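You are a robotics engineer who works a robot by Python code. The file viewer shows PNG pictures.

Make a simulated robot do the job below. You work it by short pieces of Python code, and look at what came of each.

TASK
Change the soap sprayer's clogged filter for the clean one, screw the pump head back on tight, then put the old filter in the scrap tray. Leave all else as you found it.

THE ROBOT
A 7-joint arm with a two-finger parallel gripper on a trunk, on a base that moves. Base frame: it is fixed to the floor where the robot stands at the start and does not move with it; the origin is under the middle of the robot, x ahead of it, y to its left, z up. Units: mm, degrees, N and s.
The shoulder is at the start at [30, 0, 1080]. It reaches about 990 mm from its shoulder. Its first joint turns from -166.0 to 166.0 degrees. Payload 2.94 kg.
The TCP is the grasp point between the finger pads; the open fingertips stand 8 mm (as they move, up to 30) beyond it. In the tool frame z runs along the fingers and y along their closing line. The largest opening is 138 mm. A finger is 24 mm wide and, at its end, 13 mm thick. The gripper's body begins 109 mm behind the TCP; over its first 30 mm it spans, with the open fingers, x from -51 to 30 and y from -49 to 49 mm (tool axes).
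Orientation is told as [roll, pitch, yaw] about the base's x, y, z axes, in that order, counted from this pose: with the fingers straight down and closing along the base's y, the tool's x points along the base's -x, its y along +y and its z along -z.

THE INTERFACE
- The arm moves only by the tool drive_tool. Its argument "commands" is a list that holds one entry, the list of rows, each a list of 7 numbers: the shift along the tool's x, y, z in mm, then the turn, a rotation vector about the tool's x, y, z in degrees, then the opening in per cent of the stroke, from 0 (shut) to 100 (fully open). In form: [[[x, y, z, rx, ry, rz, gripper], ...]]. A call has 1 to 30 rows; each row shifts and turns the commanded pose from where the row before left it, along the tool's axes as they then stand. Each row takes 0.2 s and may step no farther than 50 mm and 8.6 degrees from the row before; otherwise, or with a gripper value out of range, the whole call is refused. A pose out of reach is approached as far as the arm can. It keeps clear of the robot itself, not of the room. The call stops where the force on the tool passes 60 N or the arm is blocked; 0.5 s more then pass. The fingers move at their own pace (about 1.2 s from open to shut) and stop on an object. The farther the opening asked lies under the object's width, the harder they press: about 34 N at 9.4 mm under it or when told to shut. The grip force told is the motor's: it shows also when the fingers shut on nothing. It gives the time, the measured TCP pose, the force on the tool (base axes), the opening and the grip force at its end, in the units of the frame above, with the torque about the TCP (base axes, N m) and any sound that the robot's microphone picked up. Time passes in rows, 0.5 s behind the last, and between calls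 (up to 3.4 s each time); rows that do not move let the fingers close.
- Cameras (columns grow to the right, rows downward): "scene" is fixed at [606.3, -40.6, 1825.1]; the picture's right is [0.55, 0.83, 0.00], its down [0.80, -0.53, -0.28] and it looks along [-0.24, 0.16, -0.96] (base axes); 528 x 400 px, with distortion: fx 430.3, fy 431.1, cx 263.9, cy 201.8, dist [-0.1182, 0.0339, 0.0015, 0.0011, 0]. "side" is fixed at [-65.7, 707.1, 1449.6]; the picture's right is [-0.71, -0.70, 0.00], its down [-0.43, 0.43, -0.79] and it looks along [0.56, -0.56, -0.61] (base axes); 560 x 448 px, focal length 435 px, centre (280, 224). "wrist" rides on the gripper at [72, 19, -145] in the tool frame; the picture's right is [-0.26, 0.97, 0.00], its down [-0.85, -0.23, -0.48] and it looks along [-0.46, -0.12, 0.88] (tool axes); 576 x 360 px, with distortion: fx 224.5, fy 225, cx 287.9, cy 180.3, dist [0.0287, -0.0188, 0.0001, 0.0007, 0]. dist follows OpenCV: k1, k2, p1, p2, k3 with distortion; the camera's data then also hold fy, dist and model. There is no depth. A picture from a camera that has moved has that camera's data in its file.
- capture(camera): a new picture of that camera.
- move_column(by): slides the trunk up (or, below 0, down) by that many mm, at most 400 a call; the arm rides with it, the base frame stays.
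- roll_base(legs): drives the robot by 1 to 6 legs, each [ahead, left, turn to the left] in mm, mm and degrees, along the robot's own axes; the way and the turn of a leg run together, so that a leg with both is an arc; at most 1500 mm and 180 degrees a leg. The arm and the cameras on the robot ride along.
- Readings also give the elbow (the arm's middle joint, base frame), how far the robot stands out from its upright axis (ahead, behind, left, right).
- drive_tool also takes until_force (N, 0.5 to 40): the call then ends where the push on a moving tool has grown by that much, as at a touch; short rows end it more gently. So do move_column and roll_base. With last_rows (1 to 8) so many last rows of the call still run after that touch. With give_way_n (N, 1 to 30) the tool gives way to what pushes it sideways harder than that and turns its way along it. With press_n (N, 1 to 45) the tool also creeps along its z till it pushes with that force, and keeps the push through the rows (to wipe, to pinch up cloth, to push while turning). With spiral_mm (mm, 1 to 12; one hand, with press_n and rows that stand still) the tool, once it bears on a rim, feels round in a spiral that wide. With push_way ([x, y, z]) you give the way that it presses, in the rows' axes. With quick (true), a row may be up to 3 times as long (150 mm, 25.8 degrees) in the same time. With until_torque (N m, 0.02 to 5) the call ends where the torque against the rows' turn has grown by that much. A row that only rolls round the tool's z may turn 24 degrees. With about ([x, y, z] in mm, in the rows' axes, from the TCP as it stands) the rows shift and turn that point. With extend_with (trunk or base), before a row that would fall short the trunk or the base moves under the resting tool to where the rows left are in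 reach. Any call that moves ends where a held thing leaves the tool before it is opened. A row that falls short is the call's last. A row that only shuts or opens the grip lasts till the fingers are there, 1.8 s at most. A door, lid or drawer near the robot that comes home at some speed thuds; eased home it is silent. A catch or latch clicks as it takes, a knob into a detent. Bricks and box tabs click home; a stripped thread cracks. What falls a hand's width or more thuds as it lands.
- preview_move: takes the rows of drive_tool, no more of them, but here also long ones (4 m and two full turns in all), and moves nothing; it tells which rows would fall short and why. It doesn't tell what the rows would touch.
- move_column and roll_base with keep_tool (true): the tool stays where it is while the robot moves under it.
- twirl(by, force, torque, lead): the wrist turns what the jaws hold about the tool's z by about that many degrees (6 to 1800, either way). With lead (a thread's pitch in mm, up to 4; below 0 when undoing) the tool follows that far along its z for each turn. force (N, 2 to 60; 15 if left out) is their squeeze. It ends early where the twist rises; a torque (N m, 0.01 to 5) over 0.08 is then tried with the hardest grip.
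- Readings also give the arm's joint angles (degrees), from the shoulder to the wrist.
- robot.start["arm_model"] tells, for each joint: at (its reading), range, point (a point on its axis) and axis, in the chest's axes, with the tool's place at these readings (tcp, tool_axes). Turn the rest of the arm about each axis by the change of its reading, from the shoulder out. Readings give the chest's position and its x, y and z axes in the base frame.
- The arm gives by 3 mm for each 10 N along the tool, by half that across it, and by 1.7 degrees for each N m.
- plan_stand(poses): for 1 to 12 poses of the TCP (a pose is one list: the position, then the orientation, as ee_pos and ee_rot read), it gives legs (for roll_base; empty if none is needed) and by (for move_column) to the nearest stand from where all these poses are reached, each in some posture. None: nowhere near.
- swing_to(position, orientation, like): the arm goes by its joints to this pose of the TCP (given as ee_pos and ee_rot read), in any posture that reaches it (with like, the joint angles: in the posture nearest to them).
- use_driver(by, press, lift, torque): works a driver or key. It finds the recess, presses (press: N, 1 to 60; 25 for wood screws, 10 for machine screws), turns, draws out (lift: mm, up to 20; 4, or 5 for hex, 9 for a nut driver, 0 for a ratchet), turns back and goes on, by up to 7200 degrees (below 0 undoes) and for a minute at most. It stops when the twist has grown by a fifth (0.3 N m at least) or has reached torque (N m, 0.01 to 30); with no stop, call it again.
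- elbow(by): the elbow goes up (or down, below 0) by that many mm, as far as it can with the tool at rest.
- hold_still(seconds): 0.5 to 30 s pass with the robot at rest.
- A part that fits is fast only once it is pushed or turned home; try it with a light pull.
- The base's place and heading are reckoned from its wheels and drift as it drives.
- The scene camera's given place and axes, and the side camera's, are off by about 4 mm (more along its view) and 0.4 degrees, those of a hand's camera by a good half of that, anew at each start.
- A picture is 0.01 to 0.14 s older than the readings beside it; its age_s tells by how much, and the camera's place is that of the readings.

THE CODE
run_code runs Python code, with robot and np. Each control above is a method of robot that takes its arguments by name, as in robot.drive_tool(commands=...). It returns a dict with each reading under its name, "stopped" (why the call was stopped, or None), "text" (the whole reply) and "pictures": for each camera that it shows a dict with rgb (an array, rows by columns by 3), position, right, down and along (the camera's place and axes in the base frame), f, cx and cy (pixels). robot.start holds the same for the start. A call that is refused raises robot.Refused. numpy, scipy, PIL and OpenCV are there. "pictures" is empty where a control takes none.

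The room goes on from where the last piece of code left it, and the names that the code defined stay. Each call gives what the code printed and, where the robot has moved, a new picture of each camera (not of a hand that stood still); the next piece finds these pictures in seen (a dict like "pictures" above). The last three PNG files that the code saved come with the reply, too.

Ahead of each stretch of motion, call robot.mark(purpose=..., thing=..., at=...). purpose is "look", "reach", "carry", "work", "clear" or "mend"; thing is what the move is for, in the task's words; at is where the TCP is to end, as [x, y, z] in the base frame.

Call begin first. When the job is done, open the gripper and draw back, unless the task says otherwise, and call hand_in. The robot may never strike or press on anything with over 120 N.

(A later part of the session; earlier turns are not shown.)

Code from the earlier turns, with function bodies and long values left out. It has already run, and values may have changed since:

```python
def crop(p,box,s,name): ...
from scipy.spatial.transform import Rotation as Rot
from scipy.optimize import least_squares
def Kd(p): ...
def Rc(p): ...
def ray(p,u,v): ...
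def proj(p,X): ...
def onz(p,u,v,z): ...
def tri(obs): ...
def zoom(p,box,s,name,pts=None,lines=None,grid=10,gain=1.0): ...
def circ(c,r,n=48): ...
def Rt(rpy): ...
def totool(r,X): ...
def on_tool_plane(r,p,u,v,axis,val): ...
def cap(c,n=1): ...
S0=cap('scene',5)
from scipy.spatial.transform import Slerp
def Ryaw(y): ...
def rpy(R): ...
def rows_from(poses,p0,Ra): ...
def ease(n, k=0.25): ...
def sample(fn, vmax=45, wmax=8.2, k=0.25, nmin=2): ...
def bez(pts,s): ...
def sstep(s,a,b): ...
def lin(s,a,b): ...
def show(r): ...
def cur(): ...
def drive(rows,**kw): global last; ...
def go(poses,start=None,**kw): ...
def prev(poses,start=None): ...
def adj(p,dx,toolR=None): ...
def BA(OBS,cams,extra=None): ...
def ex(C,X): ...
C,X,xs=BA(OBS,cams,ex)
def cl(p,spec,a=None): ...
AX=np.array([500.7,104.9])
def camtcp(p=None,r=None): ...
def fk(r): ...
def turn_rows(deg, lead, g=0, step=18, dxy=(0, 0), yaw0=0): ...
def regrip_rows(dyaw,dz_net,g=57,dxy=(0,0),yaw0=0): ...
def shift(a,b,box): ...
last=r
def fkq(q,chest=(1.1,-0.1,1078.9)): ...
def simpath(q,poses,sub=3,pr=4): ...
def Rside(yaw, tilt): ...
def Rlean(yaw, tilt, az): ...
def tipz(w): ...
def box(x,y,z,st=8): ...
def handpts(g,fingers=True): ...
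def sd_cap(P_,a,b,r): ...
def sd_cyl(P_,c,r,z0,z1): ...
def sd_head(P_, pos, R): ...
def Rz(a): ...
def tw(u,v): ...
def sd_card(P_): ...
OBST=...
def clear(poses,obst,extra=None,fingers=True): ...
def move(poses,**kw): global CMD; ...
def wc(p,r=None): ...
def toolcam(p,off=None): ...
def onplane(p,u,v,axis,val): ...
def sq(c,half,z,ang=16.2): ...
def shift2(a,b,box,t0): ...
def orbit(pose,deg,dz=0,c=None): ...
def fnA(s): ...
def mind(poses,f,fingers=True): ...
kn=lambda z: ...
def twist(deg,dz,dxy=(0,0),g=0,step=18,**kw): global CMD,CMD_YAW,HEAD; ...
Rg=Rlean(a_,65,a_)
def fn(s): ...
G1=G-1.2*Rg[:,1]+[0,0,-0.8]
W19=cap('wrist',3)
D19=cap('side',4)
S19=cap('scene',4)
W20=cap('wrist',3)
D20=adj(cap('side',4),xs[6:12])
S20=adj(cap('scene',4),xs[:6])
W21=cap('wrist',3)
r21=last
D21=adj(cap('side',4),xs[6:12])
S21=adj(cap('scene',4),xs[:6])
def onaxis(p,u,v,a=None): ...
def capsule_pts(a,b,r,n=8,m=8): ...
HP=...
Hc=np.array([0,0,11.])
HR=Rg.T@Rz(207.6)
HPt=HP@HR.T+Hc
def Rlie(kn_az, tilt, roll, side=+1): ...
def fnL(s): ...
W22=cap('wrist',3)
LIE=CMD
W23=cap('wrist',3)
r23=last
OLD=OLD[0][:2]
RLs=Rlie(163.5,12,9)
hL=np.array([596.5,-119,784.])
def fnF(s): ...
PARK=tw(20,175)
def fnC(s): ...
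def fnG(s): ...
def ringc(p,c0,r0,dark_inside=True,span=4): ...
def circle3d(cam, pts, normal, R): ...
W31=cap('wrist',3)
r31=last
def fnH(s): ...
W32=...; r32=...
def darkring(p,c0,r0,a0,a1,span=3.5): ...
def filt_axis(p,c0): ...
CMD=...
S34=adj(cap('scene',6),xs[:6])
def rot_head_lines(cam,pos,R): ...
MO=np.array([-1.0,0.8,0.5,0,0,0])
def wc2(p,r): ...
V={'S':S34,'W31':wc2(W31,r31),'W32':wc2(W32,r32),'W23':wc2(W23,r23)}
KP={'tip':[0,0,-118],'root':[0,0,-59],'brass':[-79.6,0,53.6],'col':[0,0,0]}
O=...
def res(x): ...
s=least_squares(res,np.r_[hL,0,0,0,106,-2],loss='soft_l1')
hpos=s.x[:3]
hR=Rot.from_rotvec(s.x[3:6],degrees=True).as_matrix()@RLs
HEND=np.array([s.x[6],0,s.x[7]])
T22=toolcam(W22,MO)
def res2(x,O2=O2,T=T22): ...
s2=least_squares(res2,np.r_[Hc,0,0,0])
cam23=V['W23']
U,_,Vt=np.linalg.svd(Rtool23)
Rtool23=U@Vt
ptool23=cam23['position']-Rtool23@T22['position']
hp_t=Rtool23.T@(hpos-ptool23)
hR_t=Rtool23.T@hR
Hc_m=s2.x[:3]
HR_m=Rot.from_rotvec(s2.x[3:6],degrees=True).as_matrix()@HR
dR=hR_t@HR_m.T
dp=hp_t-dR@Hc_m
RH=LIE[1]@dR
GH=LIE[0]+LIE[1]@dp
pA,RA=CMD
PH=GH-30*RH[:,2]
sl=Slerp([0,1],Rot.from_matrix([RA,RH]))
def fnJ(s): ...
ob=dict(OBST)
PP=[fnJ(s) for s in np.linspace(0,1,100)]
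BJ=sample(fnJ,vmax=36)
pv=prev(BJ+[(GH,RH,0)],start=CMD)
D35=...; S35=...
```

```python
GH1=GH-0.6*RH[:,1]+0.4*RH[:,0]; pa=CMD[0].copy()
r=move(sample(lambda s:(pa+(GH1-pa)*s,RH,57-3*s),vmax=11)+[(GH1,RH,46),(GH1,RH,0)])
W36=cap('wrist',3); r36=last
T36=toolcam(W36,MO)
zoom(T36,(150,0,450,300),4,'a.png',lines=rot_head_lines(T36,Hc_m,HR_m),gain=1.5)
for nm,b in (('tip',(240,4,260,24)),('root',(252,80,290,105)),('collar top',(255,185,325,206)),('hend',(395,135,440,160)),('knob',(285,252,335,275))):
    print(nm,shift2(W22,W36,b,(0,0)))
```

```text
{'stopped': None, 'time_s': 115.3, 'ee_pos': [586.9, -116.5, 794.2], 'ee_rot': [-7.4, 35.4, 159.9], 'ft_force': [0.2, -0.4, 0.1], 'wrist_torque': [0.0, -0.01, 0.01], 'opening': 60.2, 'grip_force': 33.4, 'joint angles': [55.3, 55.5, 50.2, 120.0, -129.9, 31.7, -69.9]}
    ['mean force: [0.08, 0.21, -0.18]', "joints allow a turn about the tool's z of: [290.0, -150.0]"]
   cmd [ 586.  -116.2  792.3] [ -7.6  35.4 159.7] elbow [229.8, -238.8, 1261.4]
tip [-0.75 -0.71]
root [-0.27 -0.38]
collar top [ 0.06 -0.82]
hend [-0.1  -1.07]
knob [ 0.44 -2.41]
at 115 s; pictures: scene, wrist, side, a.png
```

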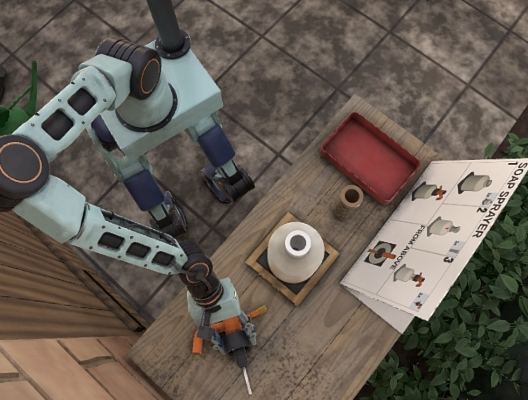

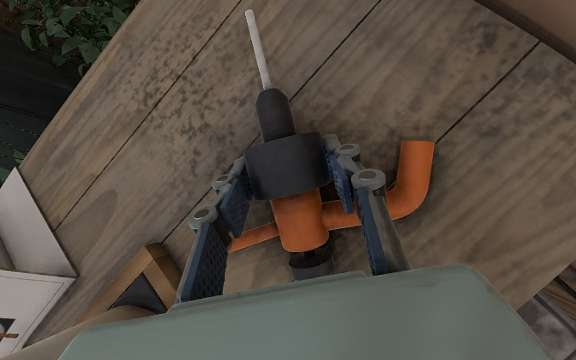

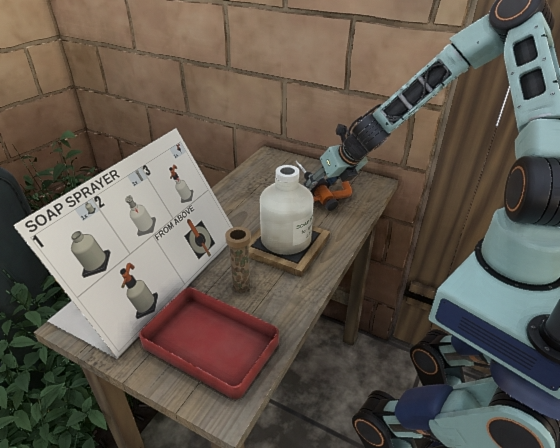

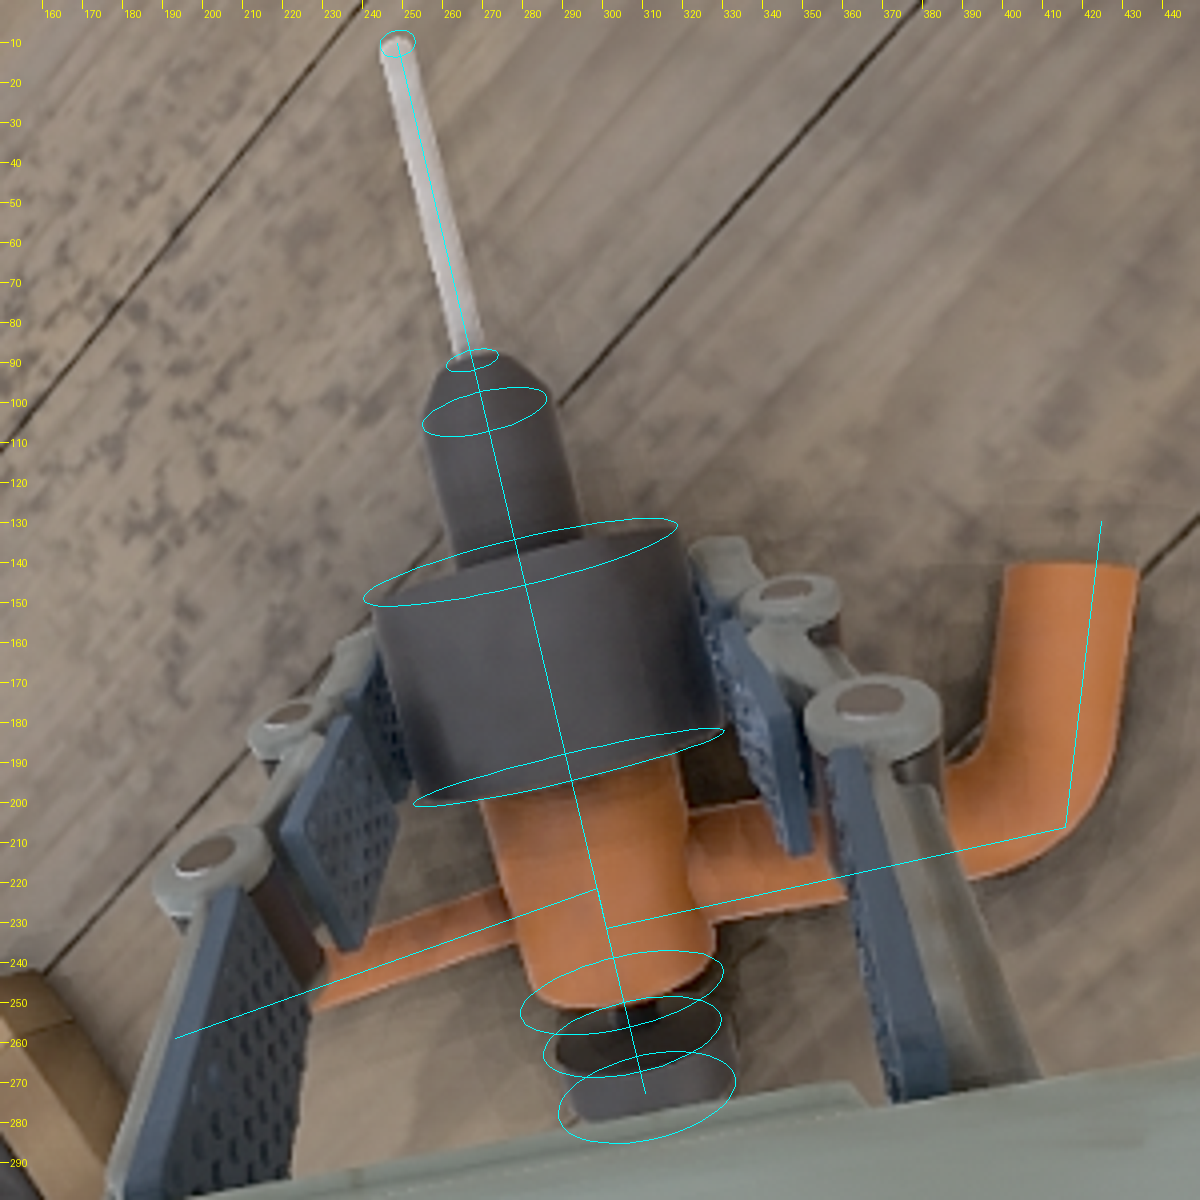

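```python
print(G1,rpy(Rg))
pT=G1+[0.5,-0.8,138]
h0=CMD[0]+RH@Hc; h1=pT+Rg@Hc
sl=Slerp([0,1],Rot.from_matrix([RH,Rg]))
def fnK(s):
    R=sl(lin(s,0.1,.92)).as_matrix(); h=bez([h0,h0+[0,0,100],h0+[0,10,270],h1+[25,-70,30],h1],s); return (h-R@Hc,R,0)
ob=dict(OBST); ob.pop('clean'); ob['neck']=lambda P_:sd_cyl(P_,AX,26.5,900,965); ob['old']=lambda P_:sd_cyl(P_,PARK,25,750,899)
PP=[fnK(s)[:2]+(44,) for s in np.linspace(0,1,80)]; clear(PP,ob,extra=HPt)
BK=sample(fnK,vmax=35,wmax=7); print(len(BK)); simpath(last['joint angles'],BK,pr=3); pv=prev(BK,start=CMD)
dmin=min(min(ob[k](HPt@R.T+p).min() for k in('neck','bottle')) for p,R,g in PP); print(dmin)
if 'every row' in pv['text'] and dmin>10:
    robot.mark(purpose='carry',thing='pump head',at=G1.round().tolist())
    r=move(BK)
    W37=cap('wrist',3); r37=last; D37=adj(cap('side',5),xs[6:12]); S37=adj(cap('scene',5),xs[:6])
    zoom(D37,(235,60,345,200),8,'b.png',gain=1.2)
    zoom(W37,(150,0,410,260),4.5,'a.png',gain=1.3)
    for nm,b in (('tip',(240,4,260,24)),('root',(252,80,290,105)),('collar top',(255,185,325,206))): print(nm,shift2(W36,W37,b,(0,0)))
    for nm,b in (('knob',(276,64,300,80)),('barrel',(274,80,300,108)),('cyl',(278,124,296,143)),('tube',(282,143,292,162))): print('side',nm,shift2(D21,D37,b,(0,0)))
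    print('scene knob',shift2(S21,S37,(294,200,324,228),(0,0)))
```

```text
[507.00062723  97.08138459 963.34880088] [ 1.27222187e-14 -6.50000000e+01  1.22000000e+02]
clear {'bottle': (53.7, 79), 'neck': (13.7, 79), 'card': (189.9, 0), 'table': (-2.5, 0), 'wall': (78.1, 56), 'old': (168.3, 79)}
21
0 [ 586. -116.  801.] [  56.   54.   51.  121. -129.   31.  -70.] elbow [ 225. -237. 1272.] wrist [ 427.  -96. 1021.]
3 [ 586. -114.  858.] [ 50.  39.  44. 117. -91.  18. -95.] elbow [ 209. -173. 1342.] wrist [ 446. -103. 1092.]
6 [ 584. -101.  939.] [  56.   41.   58.   98.  -36.   47. -139.] elbow [ 197. -192. 1337.] wrist [ 515. -130. 1201.]
9 [ 574.  -72. 1013.] [  50.   47.   62.   77.  -24.   78. -138.] elbow [ 230. -191. 1312.] wrist [ 577. -151. 1274.]
12 [ 556.  -27. 1070.] [  42.   53.   61.   59.  -14.   99. -128.] elbow [ 272. -177. 1283.] wrist [ 623. -158. 1300.]
15 [ 534.   28. 1103.] [  39.   58.   62.   55.   -1.  108. -114.] elbow [ 295. -172. 1257.] wrist [ 645. -150. 1275.]
18 [ 515.   75. 1107.] [  40.   61.   64.   61.   10.  105. -104.] elbow [ 298. -184. 1239.] wrist [ 646. -134. 1222.]
20 [ 508.   96. 1101.] [  40.   60.   65.   66.   10.  101. -104.] elbow [ 295. -184. 1244.] wrist [ 638. -113. 1216.]
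every row is in reach
13.700000000000045
{'stopped': None, 'time_s': 120.1, 'ee_pos': [509.5, 95.2, 1103.6], 'ee_rot': [0.1, -64.8, 121.9], 'ft_force': [0.2, -0.2, -0.7], 'wrist_torque': [0.01, -0.03, 0.0], 'opening': 60.2, 'grip_force': 32.7, 'joint angles': [41.3, 63.3, 70.1, 65.0, 5.7, 100.8, -100.7]}
    ["joints allow a turn about the tool's z of: [300.0, -110.0]"]
   cmd [ 507.5   96.3 1101.3] [  0. -65. 122.] elbow [296.0, -192.2, 1229.1]
tip [2.39 2.69]
root [-0.62 -0.24]
collar top [5.91 8.99]
side knob [-0.42  0.52]
side barrel [-0.56  1.73]
side cyl [-0.42  1.14]
side tube [-0.27  0.16]
scene knob [ 0.64 -0.51]
at 120 s; pictures: scene, wrist, side, b.png, a.png
```

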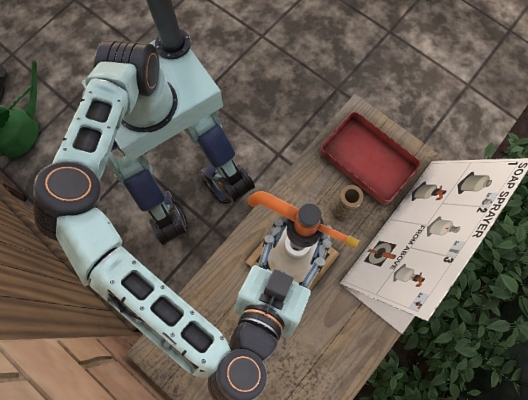

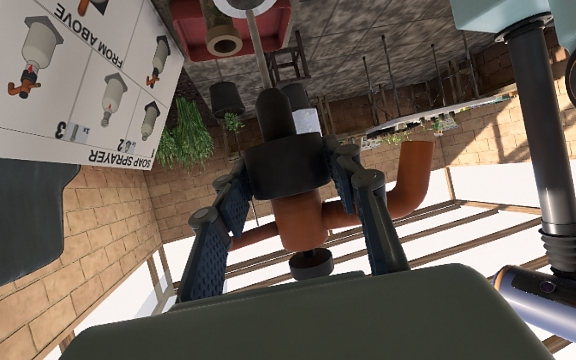

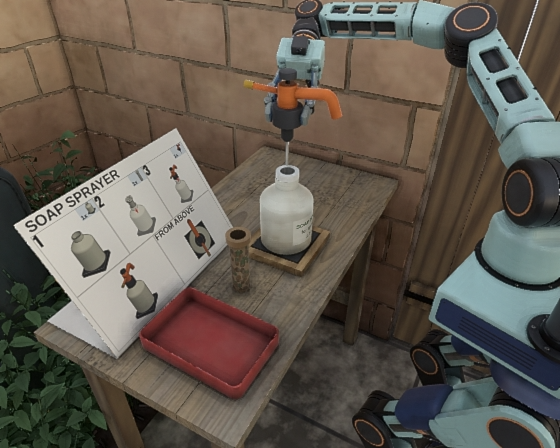

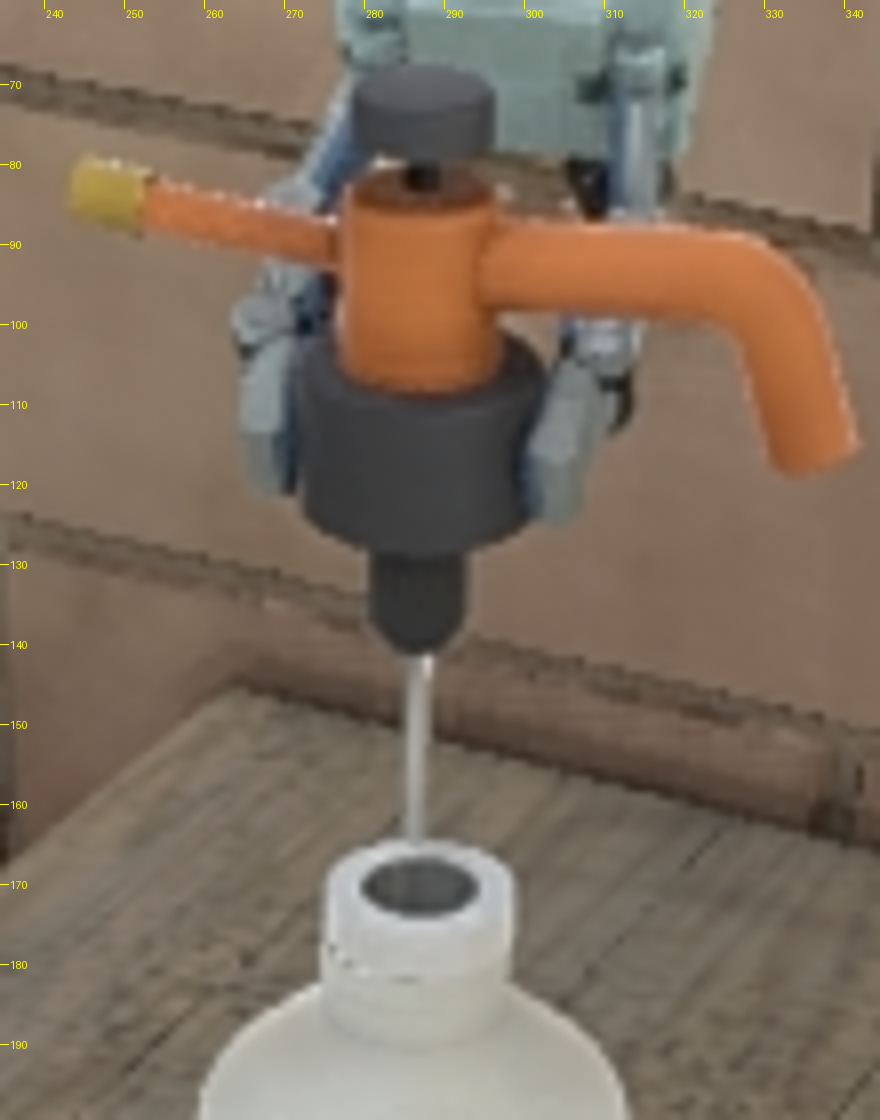

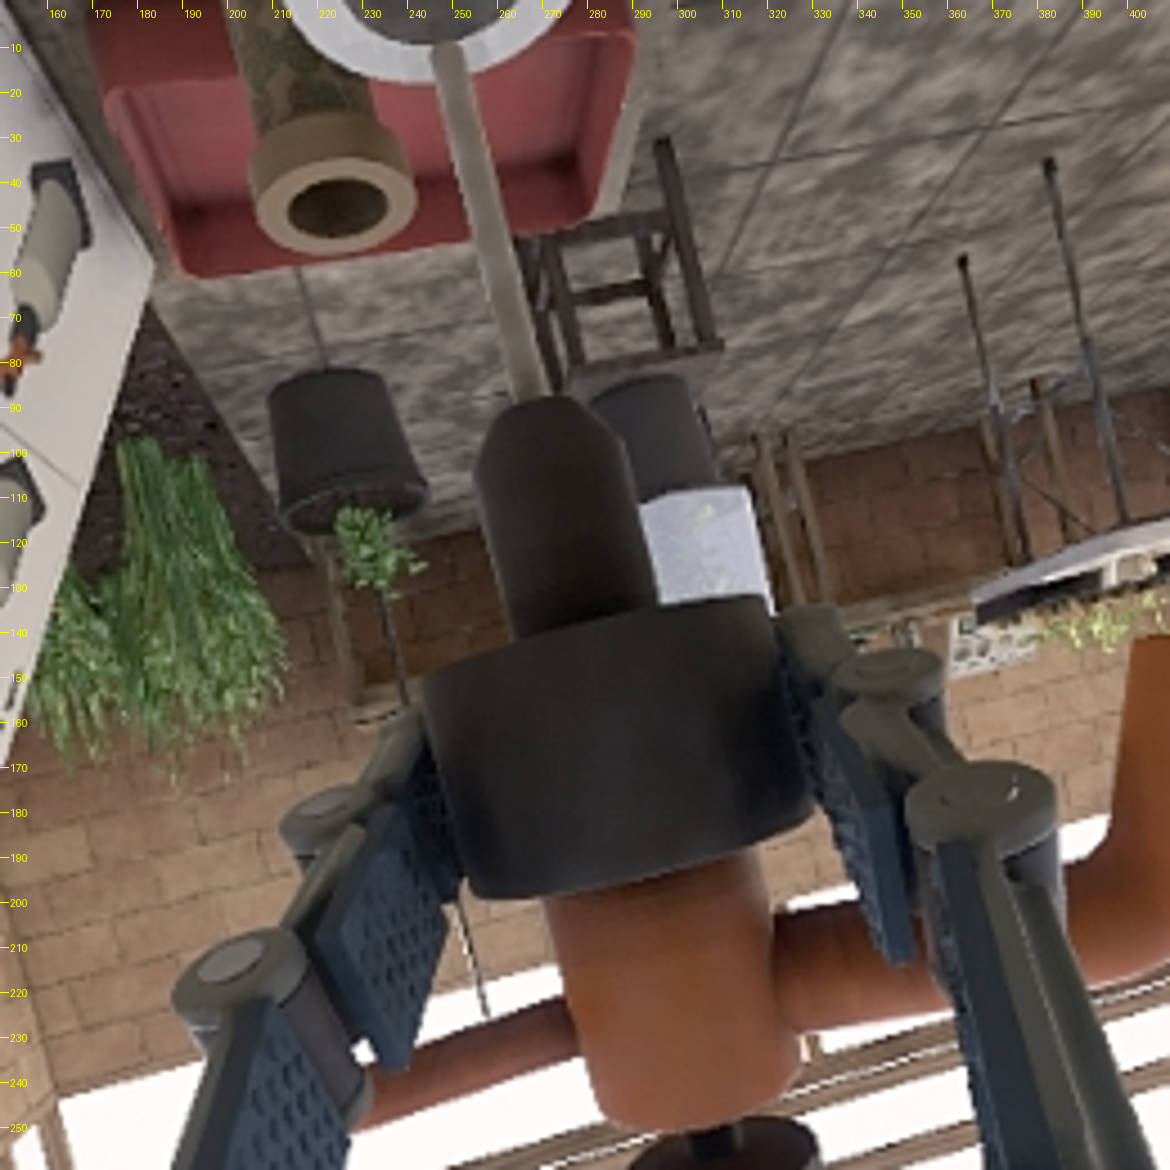

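```python
from scipy.ndimage import map_coordinates,gaussian_filter
def edgefit(cams,pos,R,parts,it=4,span=2.5,verbose=True):
    # fit the head's axis to the side outlines of its cylinders and to their rims
    pos=np.array(pos,float)
    G_={k:[gaussian_filter(c['rgb'][...,i].astype(float),.6) for i in range(3)] for k,c in cams.items()}
    def model(pos,R):
        out=[]
        for k,c in cams.items():
            oc=R.T@(np.array(c['position'])-pos); d=np.hypot(*oc[:2]); a0=np.arctan2(oc[1],oc[0])
            for kind,rr,z0,z1,*ang in parts[k]:
                if kind=='side':
                    for sg in (ang or (1,-1)):
                        a=a0+sg*np.arccos(rr/d)
                        for z in np.linspace(z0,z1,8): out.append((k,np.array([rr*np.cos(a),rr*np.sin(a),z]),np.array([0,0,1.])))
                else:
                    for a in a0+np.radians(np.linspace(ang[0],ang[1],10)): out.append((k,np.array([rr*np.cos(a),rr*np.sin(a),z0]),np.array([-np.sin(a),np.cos(a),0])))
        return out
    for _ in range(it):
        obs=[]
        for k,X,t in model(pos,R):
            q,q2=proj(cams[k],np.array([X,X+t*.5])@R.T+pos); tt=(q2-q)/np.linalg.norm(q2-q); n=np.array([-tt[1],tt[0]])
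            ss=np.arange(-span,span+.01,.1); P2=q+np.outer(ss,n)
            v=np.array([map_coordinates(g,[P2[:,1],P2[:,0]],order=1) for g in G_[k]]); gr=gaussian_filter(np.linalg.norm(np.gradient(v,axis=1),axis=0),3)
            j=np.argmax(gr)
            if 2<j<len(ss)-3 and gr[j]>.5: obs.append((k,X,P2[j],n))
        def res(x):
            Q=Rot.from_rotvec([x[3],x[4],0],degrees=True).as_matrix()@R
            return np.array([(proj(cams[k],Q@X+pos+x[:3])[0]-q)@n for k,X,q,n in obs])
        s=least_squares(res,np.zeros(5),loss='cauchy',f_scale=.3,diff_step=None,x_scale=1.,jac='3-point')
        pos=pos+s.x[:3]; R=Rot.from_rotvec([s.x[3],s.x[4],0],degrees=True).as_matrix()@R
    if verbose: print(pos.round(1),'lean toward x,y (deg)',np.degrees(R[:2,2]).round(2),'n',len(obs),'res',np.median(np.abs(s.fun)).round(2))
    return pos,R
PARTS={'D':[('side',17.5,75,83),('side',20,25,38),('side',12,-48,-33),('side',3.3,-112,-66),('rim',30.2,-19,0,-50,50),('rim',17.5,85,0,130,230)],
       'W':[('side',20,30,38),('side',12.2,-47,-27),('side',3.3,-112,-66),('rim',30.2,-19,0,-65,65),('rim',30.2,19,0,-60,60),('side',30.2,-15,15)],
       'S':[('rim',17.5,85,0,100,260),('rim',17.5,74,0,-40,40)]}
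f21=edgefit({'D':D21,'W':wc2(W21,r21),'S':S21},[500.7,104.9,1099],Rz(207.6),PARTS)
f37=edgefit({'D':D37,'W':wc2(W37,r37),'S':S37},[501.2,105.4,1098],Rz(207.6),PARTS)
zoom(D37,(235,60,345,200),8,'b.png',lines=rot_head_lines(D37,*f37),gain=1.2)
zoom(wc2(W37,r37),(150,0,410,290),4,'a.png',lines=rot_head_lines(wc2(W37,r37),*f37),gain=1.3)
print('filter',tri([(S35,*ringc(S35,(297.3,242.5),8).mean(0)),(D35,287.0,170.4)]))
```

```text
[ 501.5  104.1 1099.5] lean toward x,y (deg) [-0.29  0.55] n 173 res 0.4
[ 501.5  106.1 1098.9] lean toward x,y (deg) [0.23 0.02] n 165 res 0.46
filter (array([501.3, 103.2, 963.3]), [0.1, 0.1])
at 120 s; pictures: b.png, a.png
```

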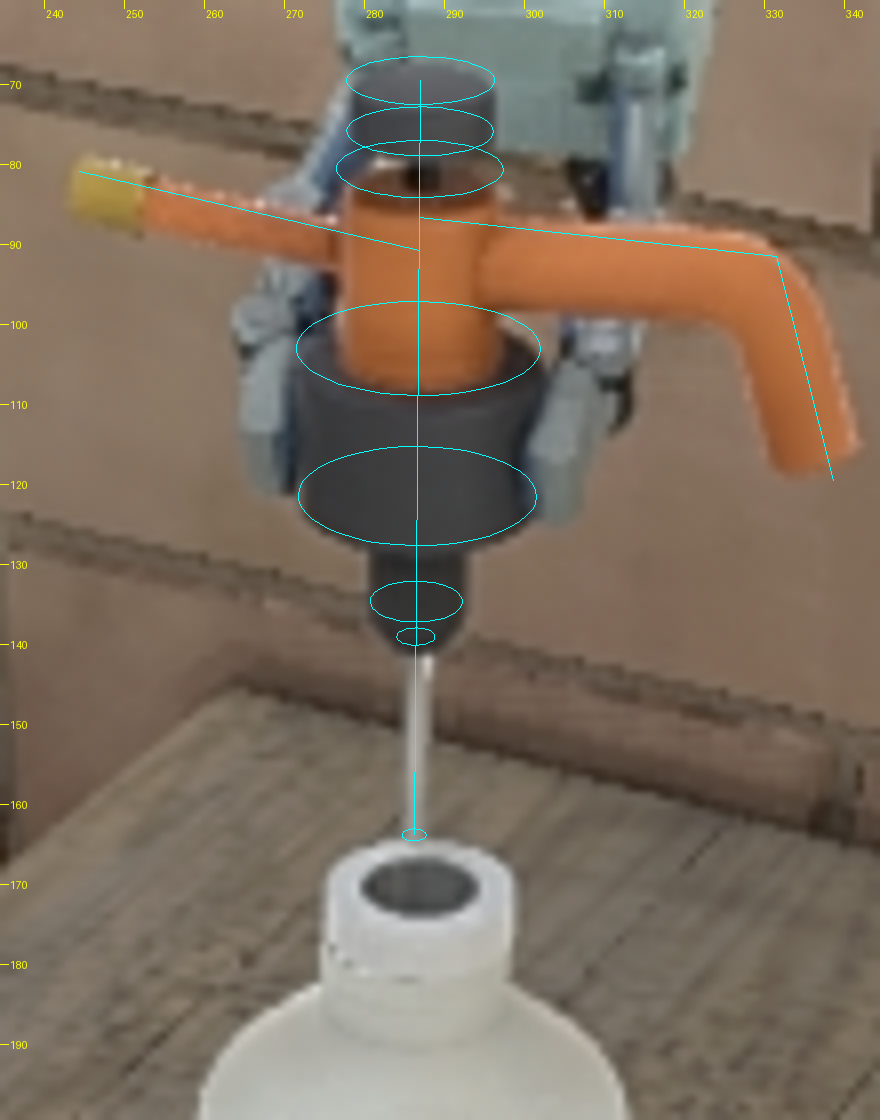

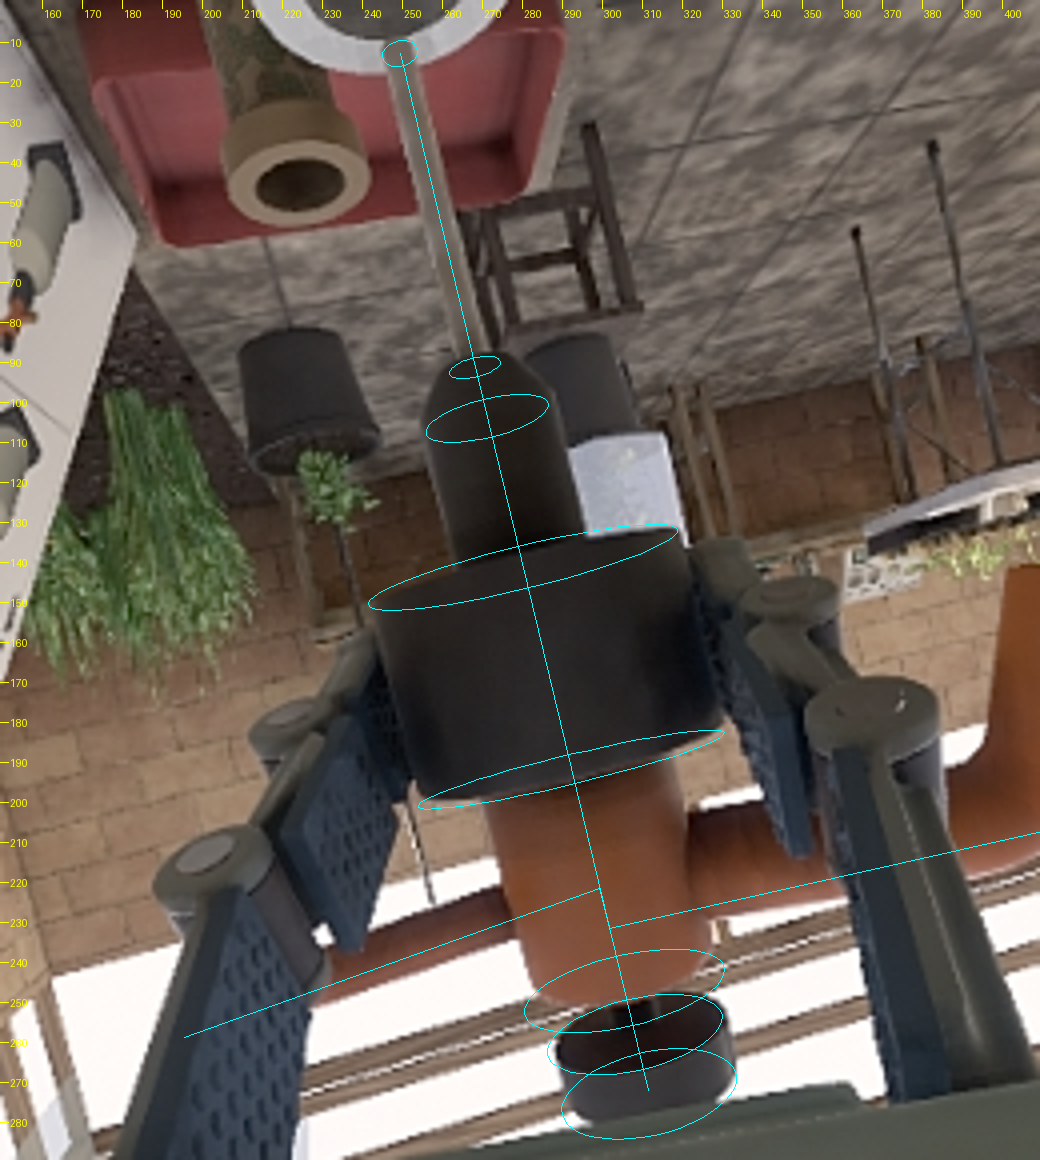

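```python
pa=CMD[0].copy(); pm=pa+[-0.3,-1.8,-66]
r=move(sample(lambda s:(pa+(pm-pa)*[min(1,2*s),min(1,2*s),s],Rg,0),vmax=18))
Dq=adj(cap('side',4),xs[6:12]); Wq=cap('wrist',3); rq=last; Sq=adj(cap('scene',4),xs[:6])
zoom(Dq,(255,90,320,200),10,'b.png',gain=1.2,lines=cl(Dq,[(964,25),(964,16)],np.array([501.3,103.5])))
zoom(Wq,(200,30,350,210),6,'a.png',gain=1.3)
PQ={'D':[PARTS['D'][i] for i in(0,1,2,4,5)],'S':PARTS['S']}
fq=edgefit({'D':Dq,'S':Sq},[501.2,104.4,1032],Rz(207.6),PQ)
f20=edgefit({'D':D20,'S':S20},[501.2,104.4,1050],Rz(207.6),PQ)
f19=edgefit({'D':adj(D19,xs[6:12]),'S':adj(S19,xs[:6])},[501.2,104.4,960],Rz(207.6),{'D':[PARTS['D'][i] for i in(0,1,4,5)],'S':PARTS['S']})
```

```text
{'stopped': None, 'time_s': 121.6, 'ee_pos': [508.3, 92.4, 1036.0], 'ee_rot': [0.0, -64.8, 122.0], 'ft_force': [-0.4, 0.1, -1.6], 'wrist_torque': [0.02, -0.01, 0.01], 'opening': 60.2, 'grip_force': 32.9, 'joint angles': [42.4, 68.5, 68.9, 68.9, 0.9, 96.4, -104.7]}
    ["joints allow a turn about the tool's z of: [310.0, -100.0]"]
   cmd [ 507.2   94.5 1035.3] [  0. -65. 122.] elbow [299.2, -206.0, 1201.8]
[ 499.1  103.4 1030.4] lean toward x,y (deg) [ 0.85 -0.5 ] n 77 res 0.19
[ 499.1  106.2 1050.3] lean toward x,y (deg) [ 1.47 -1.38] n 78 res 0.16
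[501.7 108.5 961. ] lean toward x,y (deg) [-0.16 -2.67] n 58 res 0.22
at 122 s; pictures: scene, wrist, side, b.png, a.png
```

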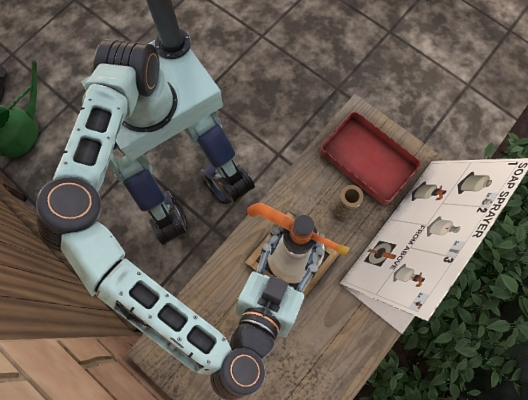

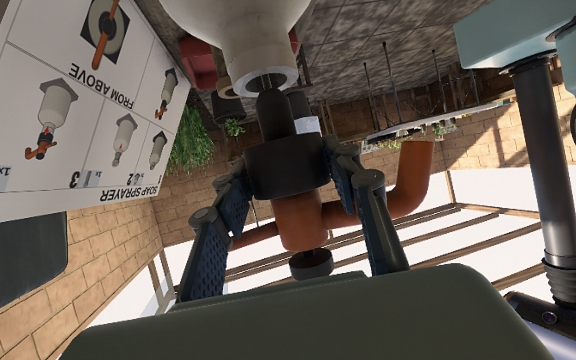

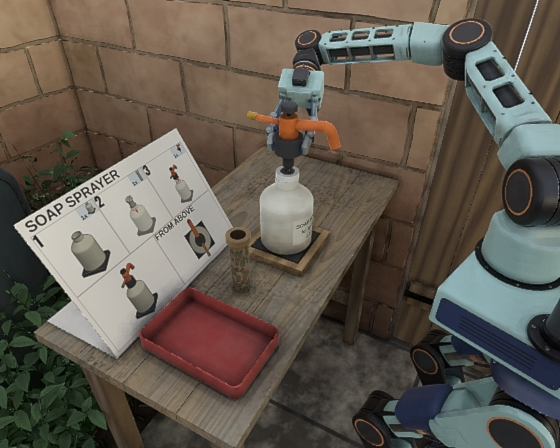

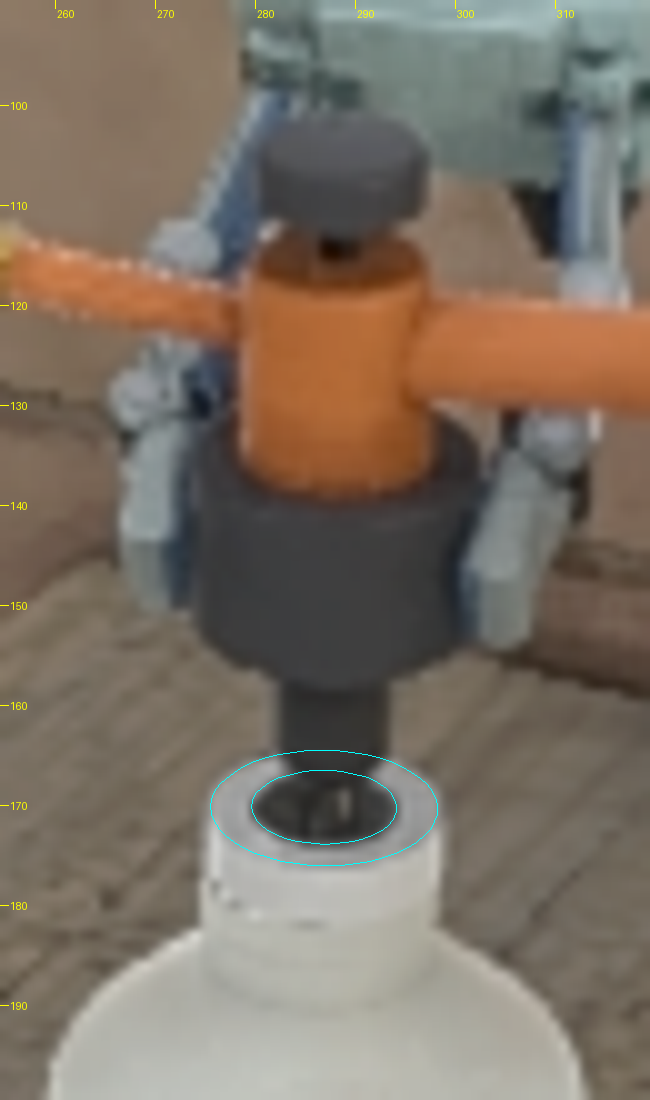

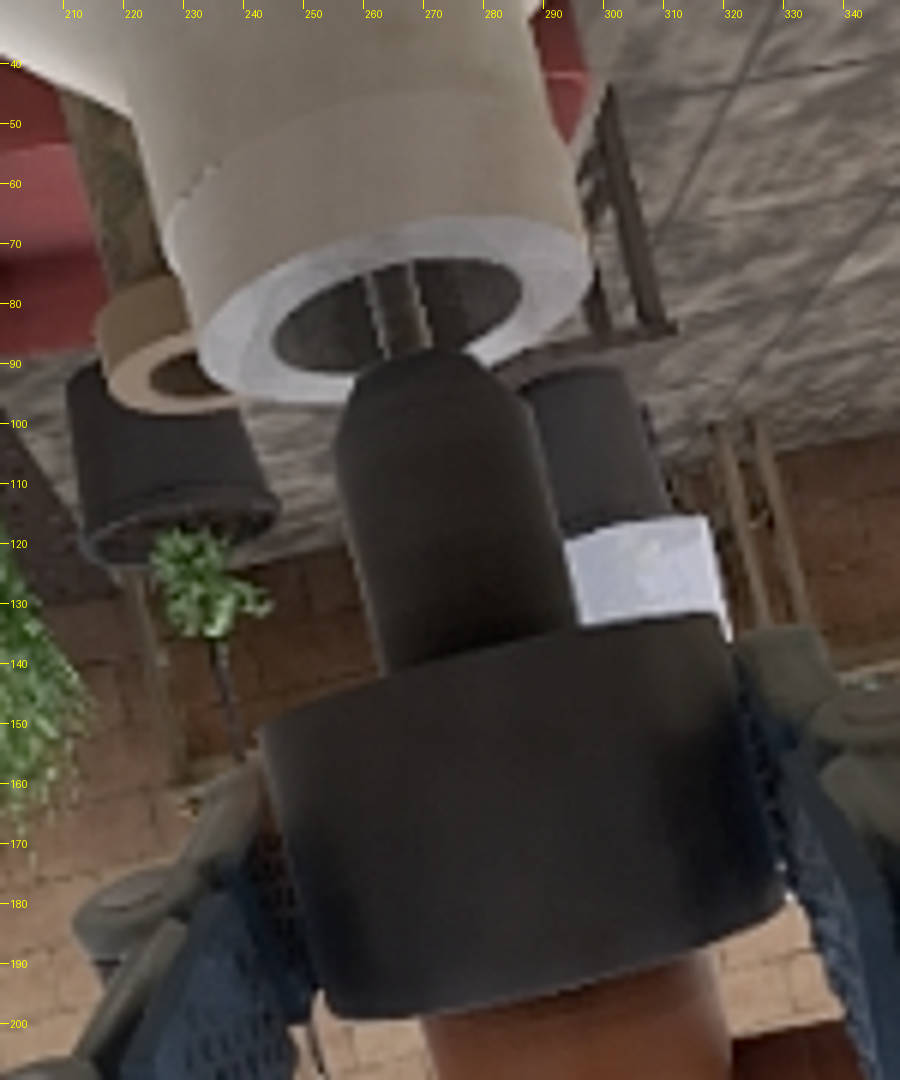

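```python
def knob(Sx,Dx,z,name):
    Sx=Sx if 'adjd' in Sx else Sx
    c=proj(Sx,[501,105,z])[0]; r0=17.5*430/np.linalg.norm(Sx['position']-[501,105,z])
    g=[gaussian_filter(Sx['rgb'][...,i].astype(float),.5) for i in range(3)]
    for it in range(3):
        pts=[]
        for a in np.radians(np.linspace(0,360,72,endpoint=False)):
            rr=np.arange(r0-2.5,r0+2.5,.1); v=np.array([map_coordinates(q,[c[1]+rr*np.sin(a),c[0]+rr*np.cos(a)],order=1) for q in g]); gr=gaussian_filter(np.gradient(v[0]),2); k=np.argmax(gr)
            if gr[k]>.8 and 1<k<len(rr)-2: pts.append((c[0]+rr[k]*np.cos(a),c[1]+rr[k]*np.sin(a)))
        pts=np.array(pts); s=least_squares(lambda x:np.linalg.norm(pts-x[:2],axis=1)-x[2],[*c,r0],loss='cauchy',f_scale=.3); c=s.x[:2]
    print(name,'knob px',c.round(2),'r',s.x[2].round(2),round(r0,2),'->',onz(Sx,*c,z-6).round(1),len(pts))
knob(adj(S0,xs[:6]),None,1034.5,'start'); knob(adj(S19,xs[:6]),None,1045,'19'); knob(S20,None,1135,'20'); knob(S21,None,1184,'21'); knob(S37,None,1181.5,'37'); knob(Sq,None,1115,'now')
Tq=toolcam(Wq,MO); upg=Rg.T@[0,0,1]
pts=np.array([(245,86),(248,81),(255,76.3),(262,73.7),(270,72.3),(278,72.7),(284,75),(286.3,78.5),(283,83.5),(279,86.3),(248,90),(254,91.7)])
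c=circle3d(Tq,pts,upg,16); print(c,(Rg@(c[0]-Hc)).round(1))
T20=toolcam(W20,MO); pts=np.array([(233.5,60),(236,53.5),(243,48),(251,45.5),(260,44.3),(269,45.5),(274.5,49),(276.5,53.5),(273,60),(268,63.5),(237,65.5),(244,68.2),(252,68.5)])
c=circle3d(T20,pts,upg,16); print(c,(Rg@(c[0]-Hc)).round(1),'expected',OLD-AX)
```

```text
start knob px [300.72 234.57] r 9.32 9.32 -> [ 500.3  105.8 1028.5] 53
19 knob px [301.34 234.07] r 9.84 9.44 -> [ 501.5  105.4 1039. ] 70
20 knob px [305.07 222.51] r 10.9 10.6 -> [ 501.   104.8 1129. ] 67
21 knob px [308.4 215.1] r 11.48 11.36 -> [ 501.6  105.5 1178. ] 59
37 knob px [309.16 214.82] r 11.63 11.32 -> [ 501.5  107.3 1175.5] 71
now knob px [303.52 225.1 ] r 10.44 10.32 -> [ 500.2  104.2 1109. ] 66
(array([59.81, -0.08, 38.75]), np.float64(0.3)) [  0.1  -0.1 -65.9]
(array([77.69, -3.03, 43.9 ]), np.float64(0.22)) [  4.2  -1.  -84.3] expected [2.8 1.1]
at 122 s; pictures: none, as the robot has not moved
```

```python
pc=CMD[0]+[0.9,1.8,0]; z0=last['ee_pos'][2]
r=move([(pc+[0,0,-z],Rg,0) for z in (3,8,13,18,23,28,33,38,43,47,51,55,59,62,65,68,70,72,74)],until_force=4)
dz=last['ee_pos'][2]-z0; print(dz)
CMD=(pc+[0,0,dz-0.5],Rg) if r['stopped'] else CMD
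D38=adj(cap('side',4),xs[6:12]); W38=cap('wrist',3); r38=last; S38=adj(cap('scene',4),xs[:6])
zoom(np.hstack([W19['rgb'][90:290,210:370],W38['rgb'][90:290,210:370]]),(0,0,320,200),4.5,'a.png',gain=1.4,grid=0)
for nm,b in (('knob',(276,130,298,146)),('collar',(274,172,298,192)),('label',(290,222,308,247))): print('side',nm,shift2(D19,D38,b,(0,0)))
knob(S38,None,1045,'now')
```

```text
{'stopped': "stopped in row 12: the force on the tool changed by as much as was asked; the commanded pose now lies on the row's line, as far along as the tool got", 'time_s': 124.5, 'ee_pos': [510.5, 95.4, 989.2], 'ee_rot': [0.1, -64.8, 121.8], 'ft_force': [0.6, 0.2, 0.3], 'wrist_torque': [0.03, 0.04, 0.02], 'opening': 60.2, 'grip_force': 32.6, 'joint angles': [41.7, 72.0, 66.5, 69.8, -1.4, 93.5, -107.7]}
    ["joints allow a turn about the tool's z of: [320.0, -100.0]", "stopped in row 12: the force on the tool changed by as much as was asked; the commanded pose now lies on the row's line, as far along as the tool got"]
   cmd [ 507.2   94.5 1035.3] [  0. -65. 122.] elbow [309.5, -205.6, 1179.3]
-46.799999999999955
side knob [-1.16  2.19]
side collar [ 0.26 -9.04]
side label [-0.06 -0.24]
now knob px [303.49 230.93] r 9.86 9.44 -> [ 498.9  112.1 1039. ] 64
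at 124 s; pictures: scene, wrist, side, a.png
```

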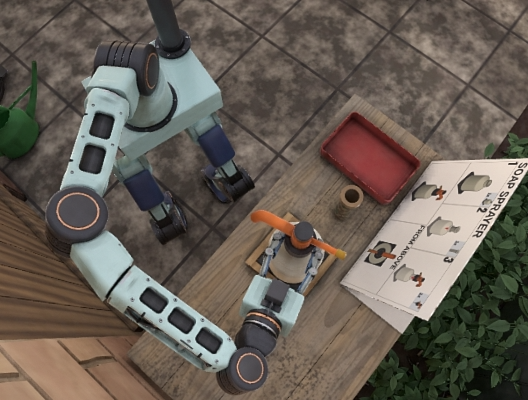

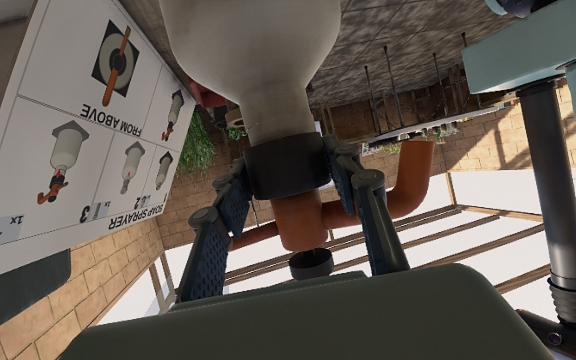

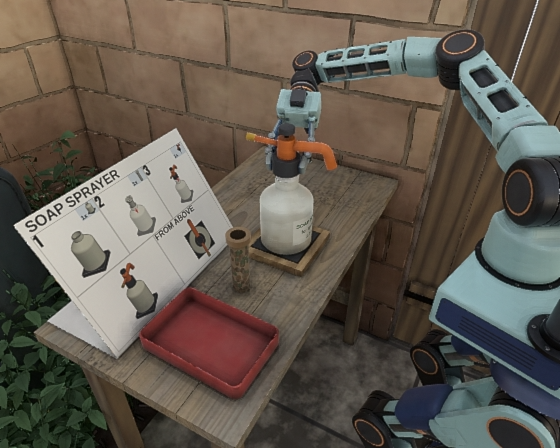

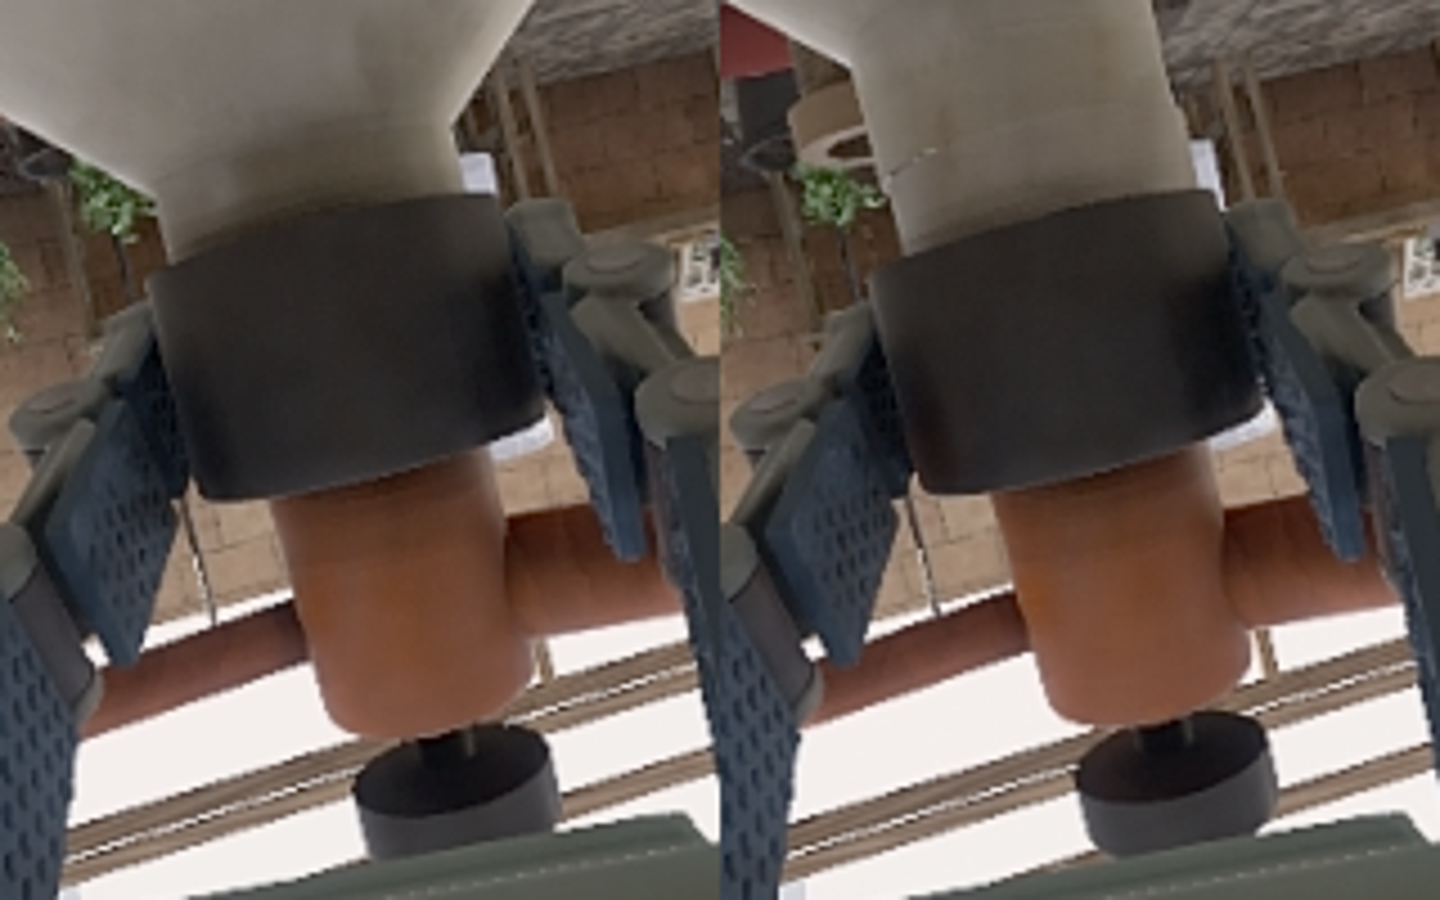

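```python
knob(S38,None,1068.5,'now')
pc=CMD[0].copy(); z0=last['ee_pos'][2]; pd=pc+[-1.5,-1.7,0]
r=move([(pc+[-.5,-.6,1.2],Rg,0),(pd+[0,0,1.2],Rg,0)]+[(pd+[0,0,-z],Rg,0) for z in (1,4,8,12,15,18,21,23,25,27)],until_force=4)
dz=last['ee_pos'][2]-z0; print(dz)
CMD=(pd+[0,0,dz-0.2],Rg) if r['stopped'] else CMD
D39=adj(cap('side',4),xs[6:12]); W39=cap('wrist',3); r39=last; S39=adj(cap('scene',4),xs[:6])
zoom(np.hstack([W19['rgb'][90:290,210:370],W39['rgb'][90:290,210:370]]),(0,0,320,200),4.5,'a.png',gain=1.4,grid=0)
t0=(0,-(23.5+dz)*.41)
for nm,b in (('knob',(276,130,298,146)),('collar',(274,172,298,192))): print('side',nm,shift2(D19,D39,b,t0))
print('label',shift2(D19,D39,(290,222,308,247),(0,0)))
knob(S39,None,1068.5+dz,'now')
```

```text
now knob px [303.51 230.97] r 9.88 9.72 -> [ 502.1  107.5 1062.5] 69
{'stopped': "stopped in row 12: the force on the tool changed by as much as was asked; the commanded pose now lies on the row's line, as far along as the tool got", 'time_s': 127.4, 'ee_pos': [508.1, 93.3, 966.1], 'ee_rot': [0.0, -65.2, 122.1], 'ft_force': [-0.6, 0.5, -0.2], 'wrist_torque': [-0.09, -0.02, -0.03], 'opening': 60.2, 'grip_force': 32.6, 'joint angles': [41.8, 73.8, 65.4, 70.3, -2.3, 92.4, -109.3]}
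    ["joints allow a turn about the tool's z of: [320.0, -100.0]", "stopped in row 12: the force on the tool changed by as much as was asked; the commanded pose now lies on the row's line, as far along as the tool got"]
   cmd [508.1  96.3 988. ] [  0. -65. 122.] elbow [311.2, -208.5, 1166.4]
-23.100000000000023
side knob [ 0.28 -0.22]
side collar [ 0.19 -0.17]
label [ 0.1  -0.09]
now knob px [301.09 234.11] r 9.71 9.44 -> [ 501.4  104.9 1039.4] 66
at 127 s; pictures: scene, wrist, side, a.png
```

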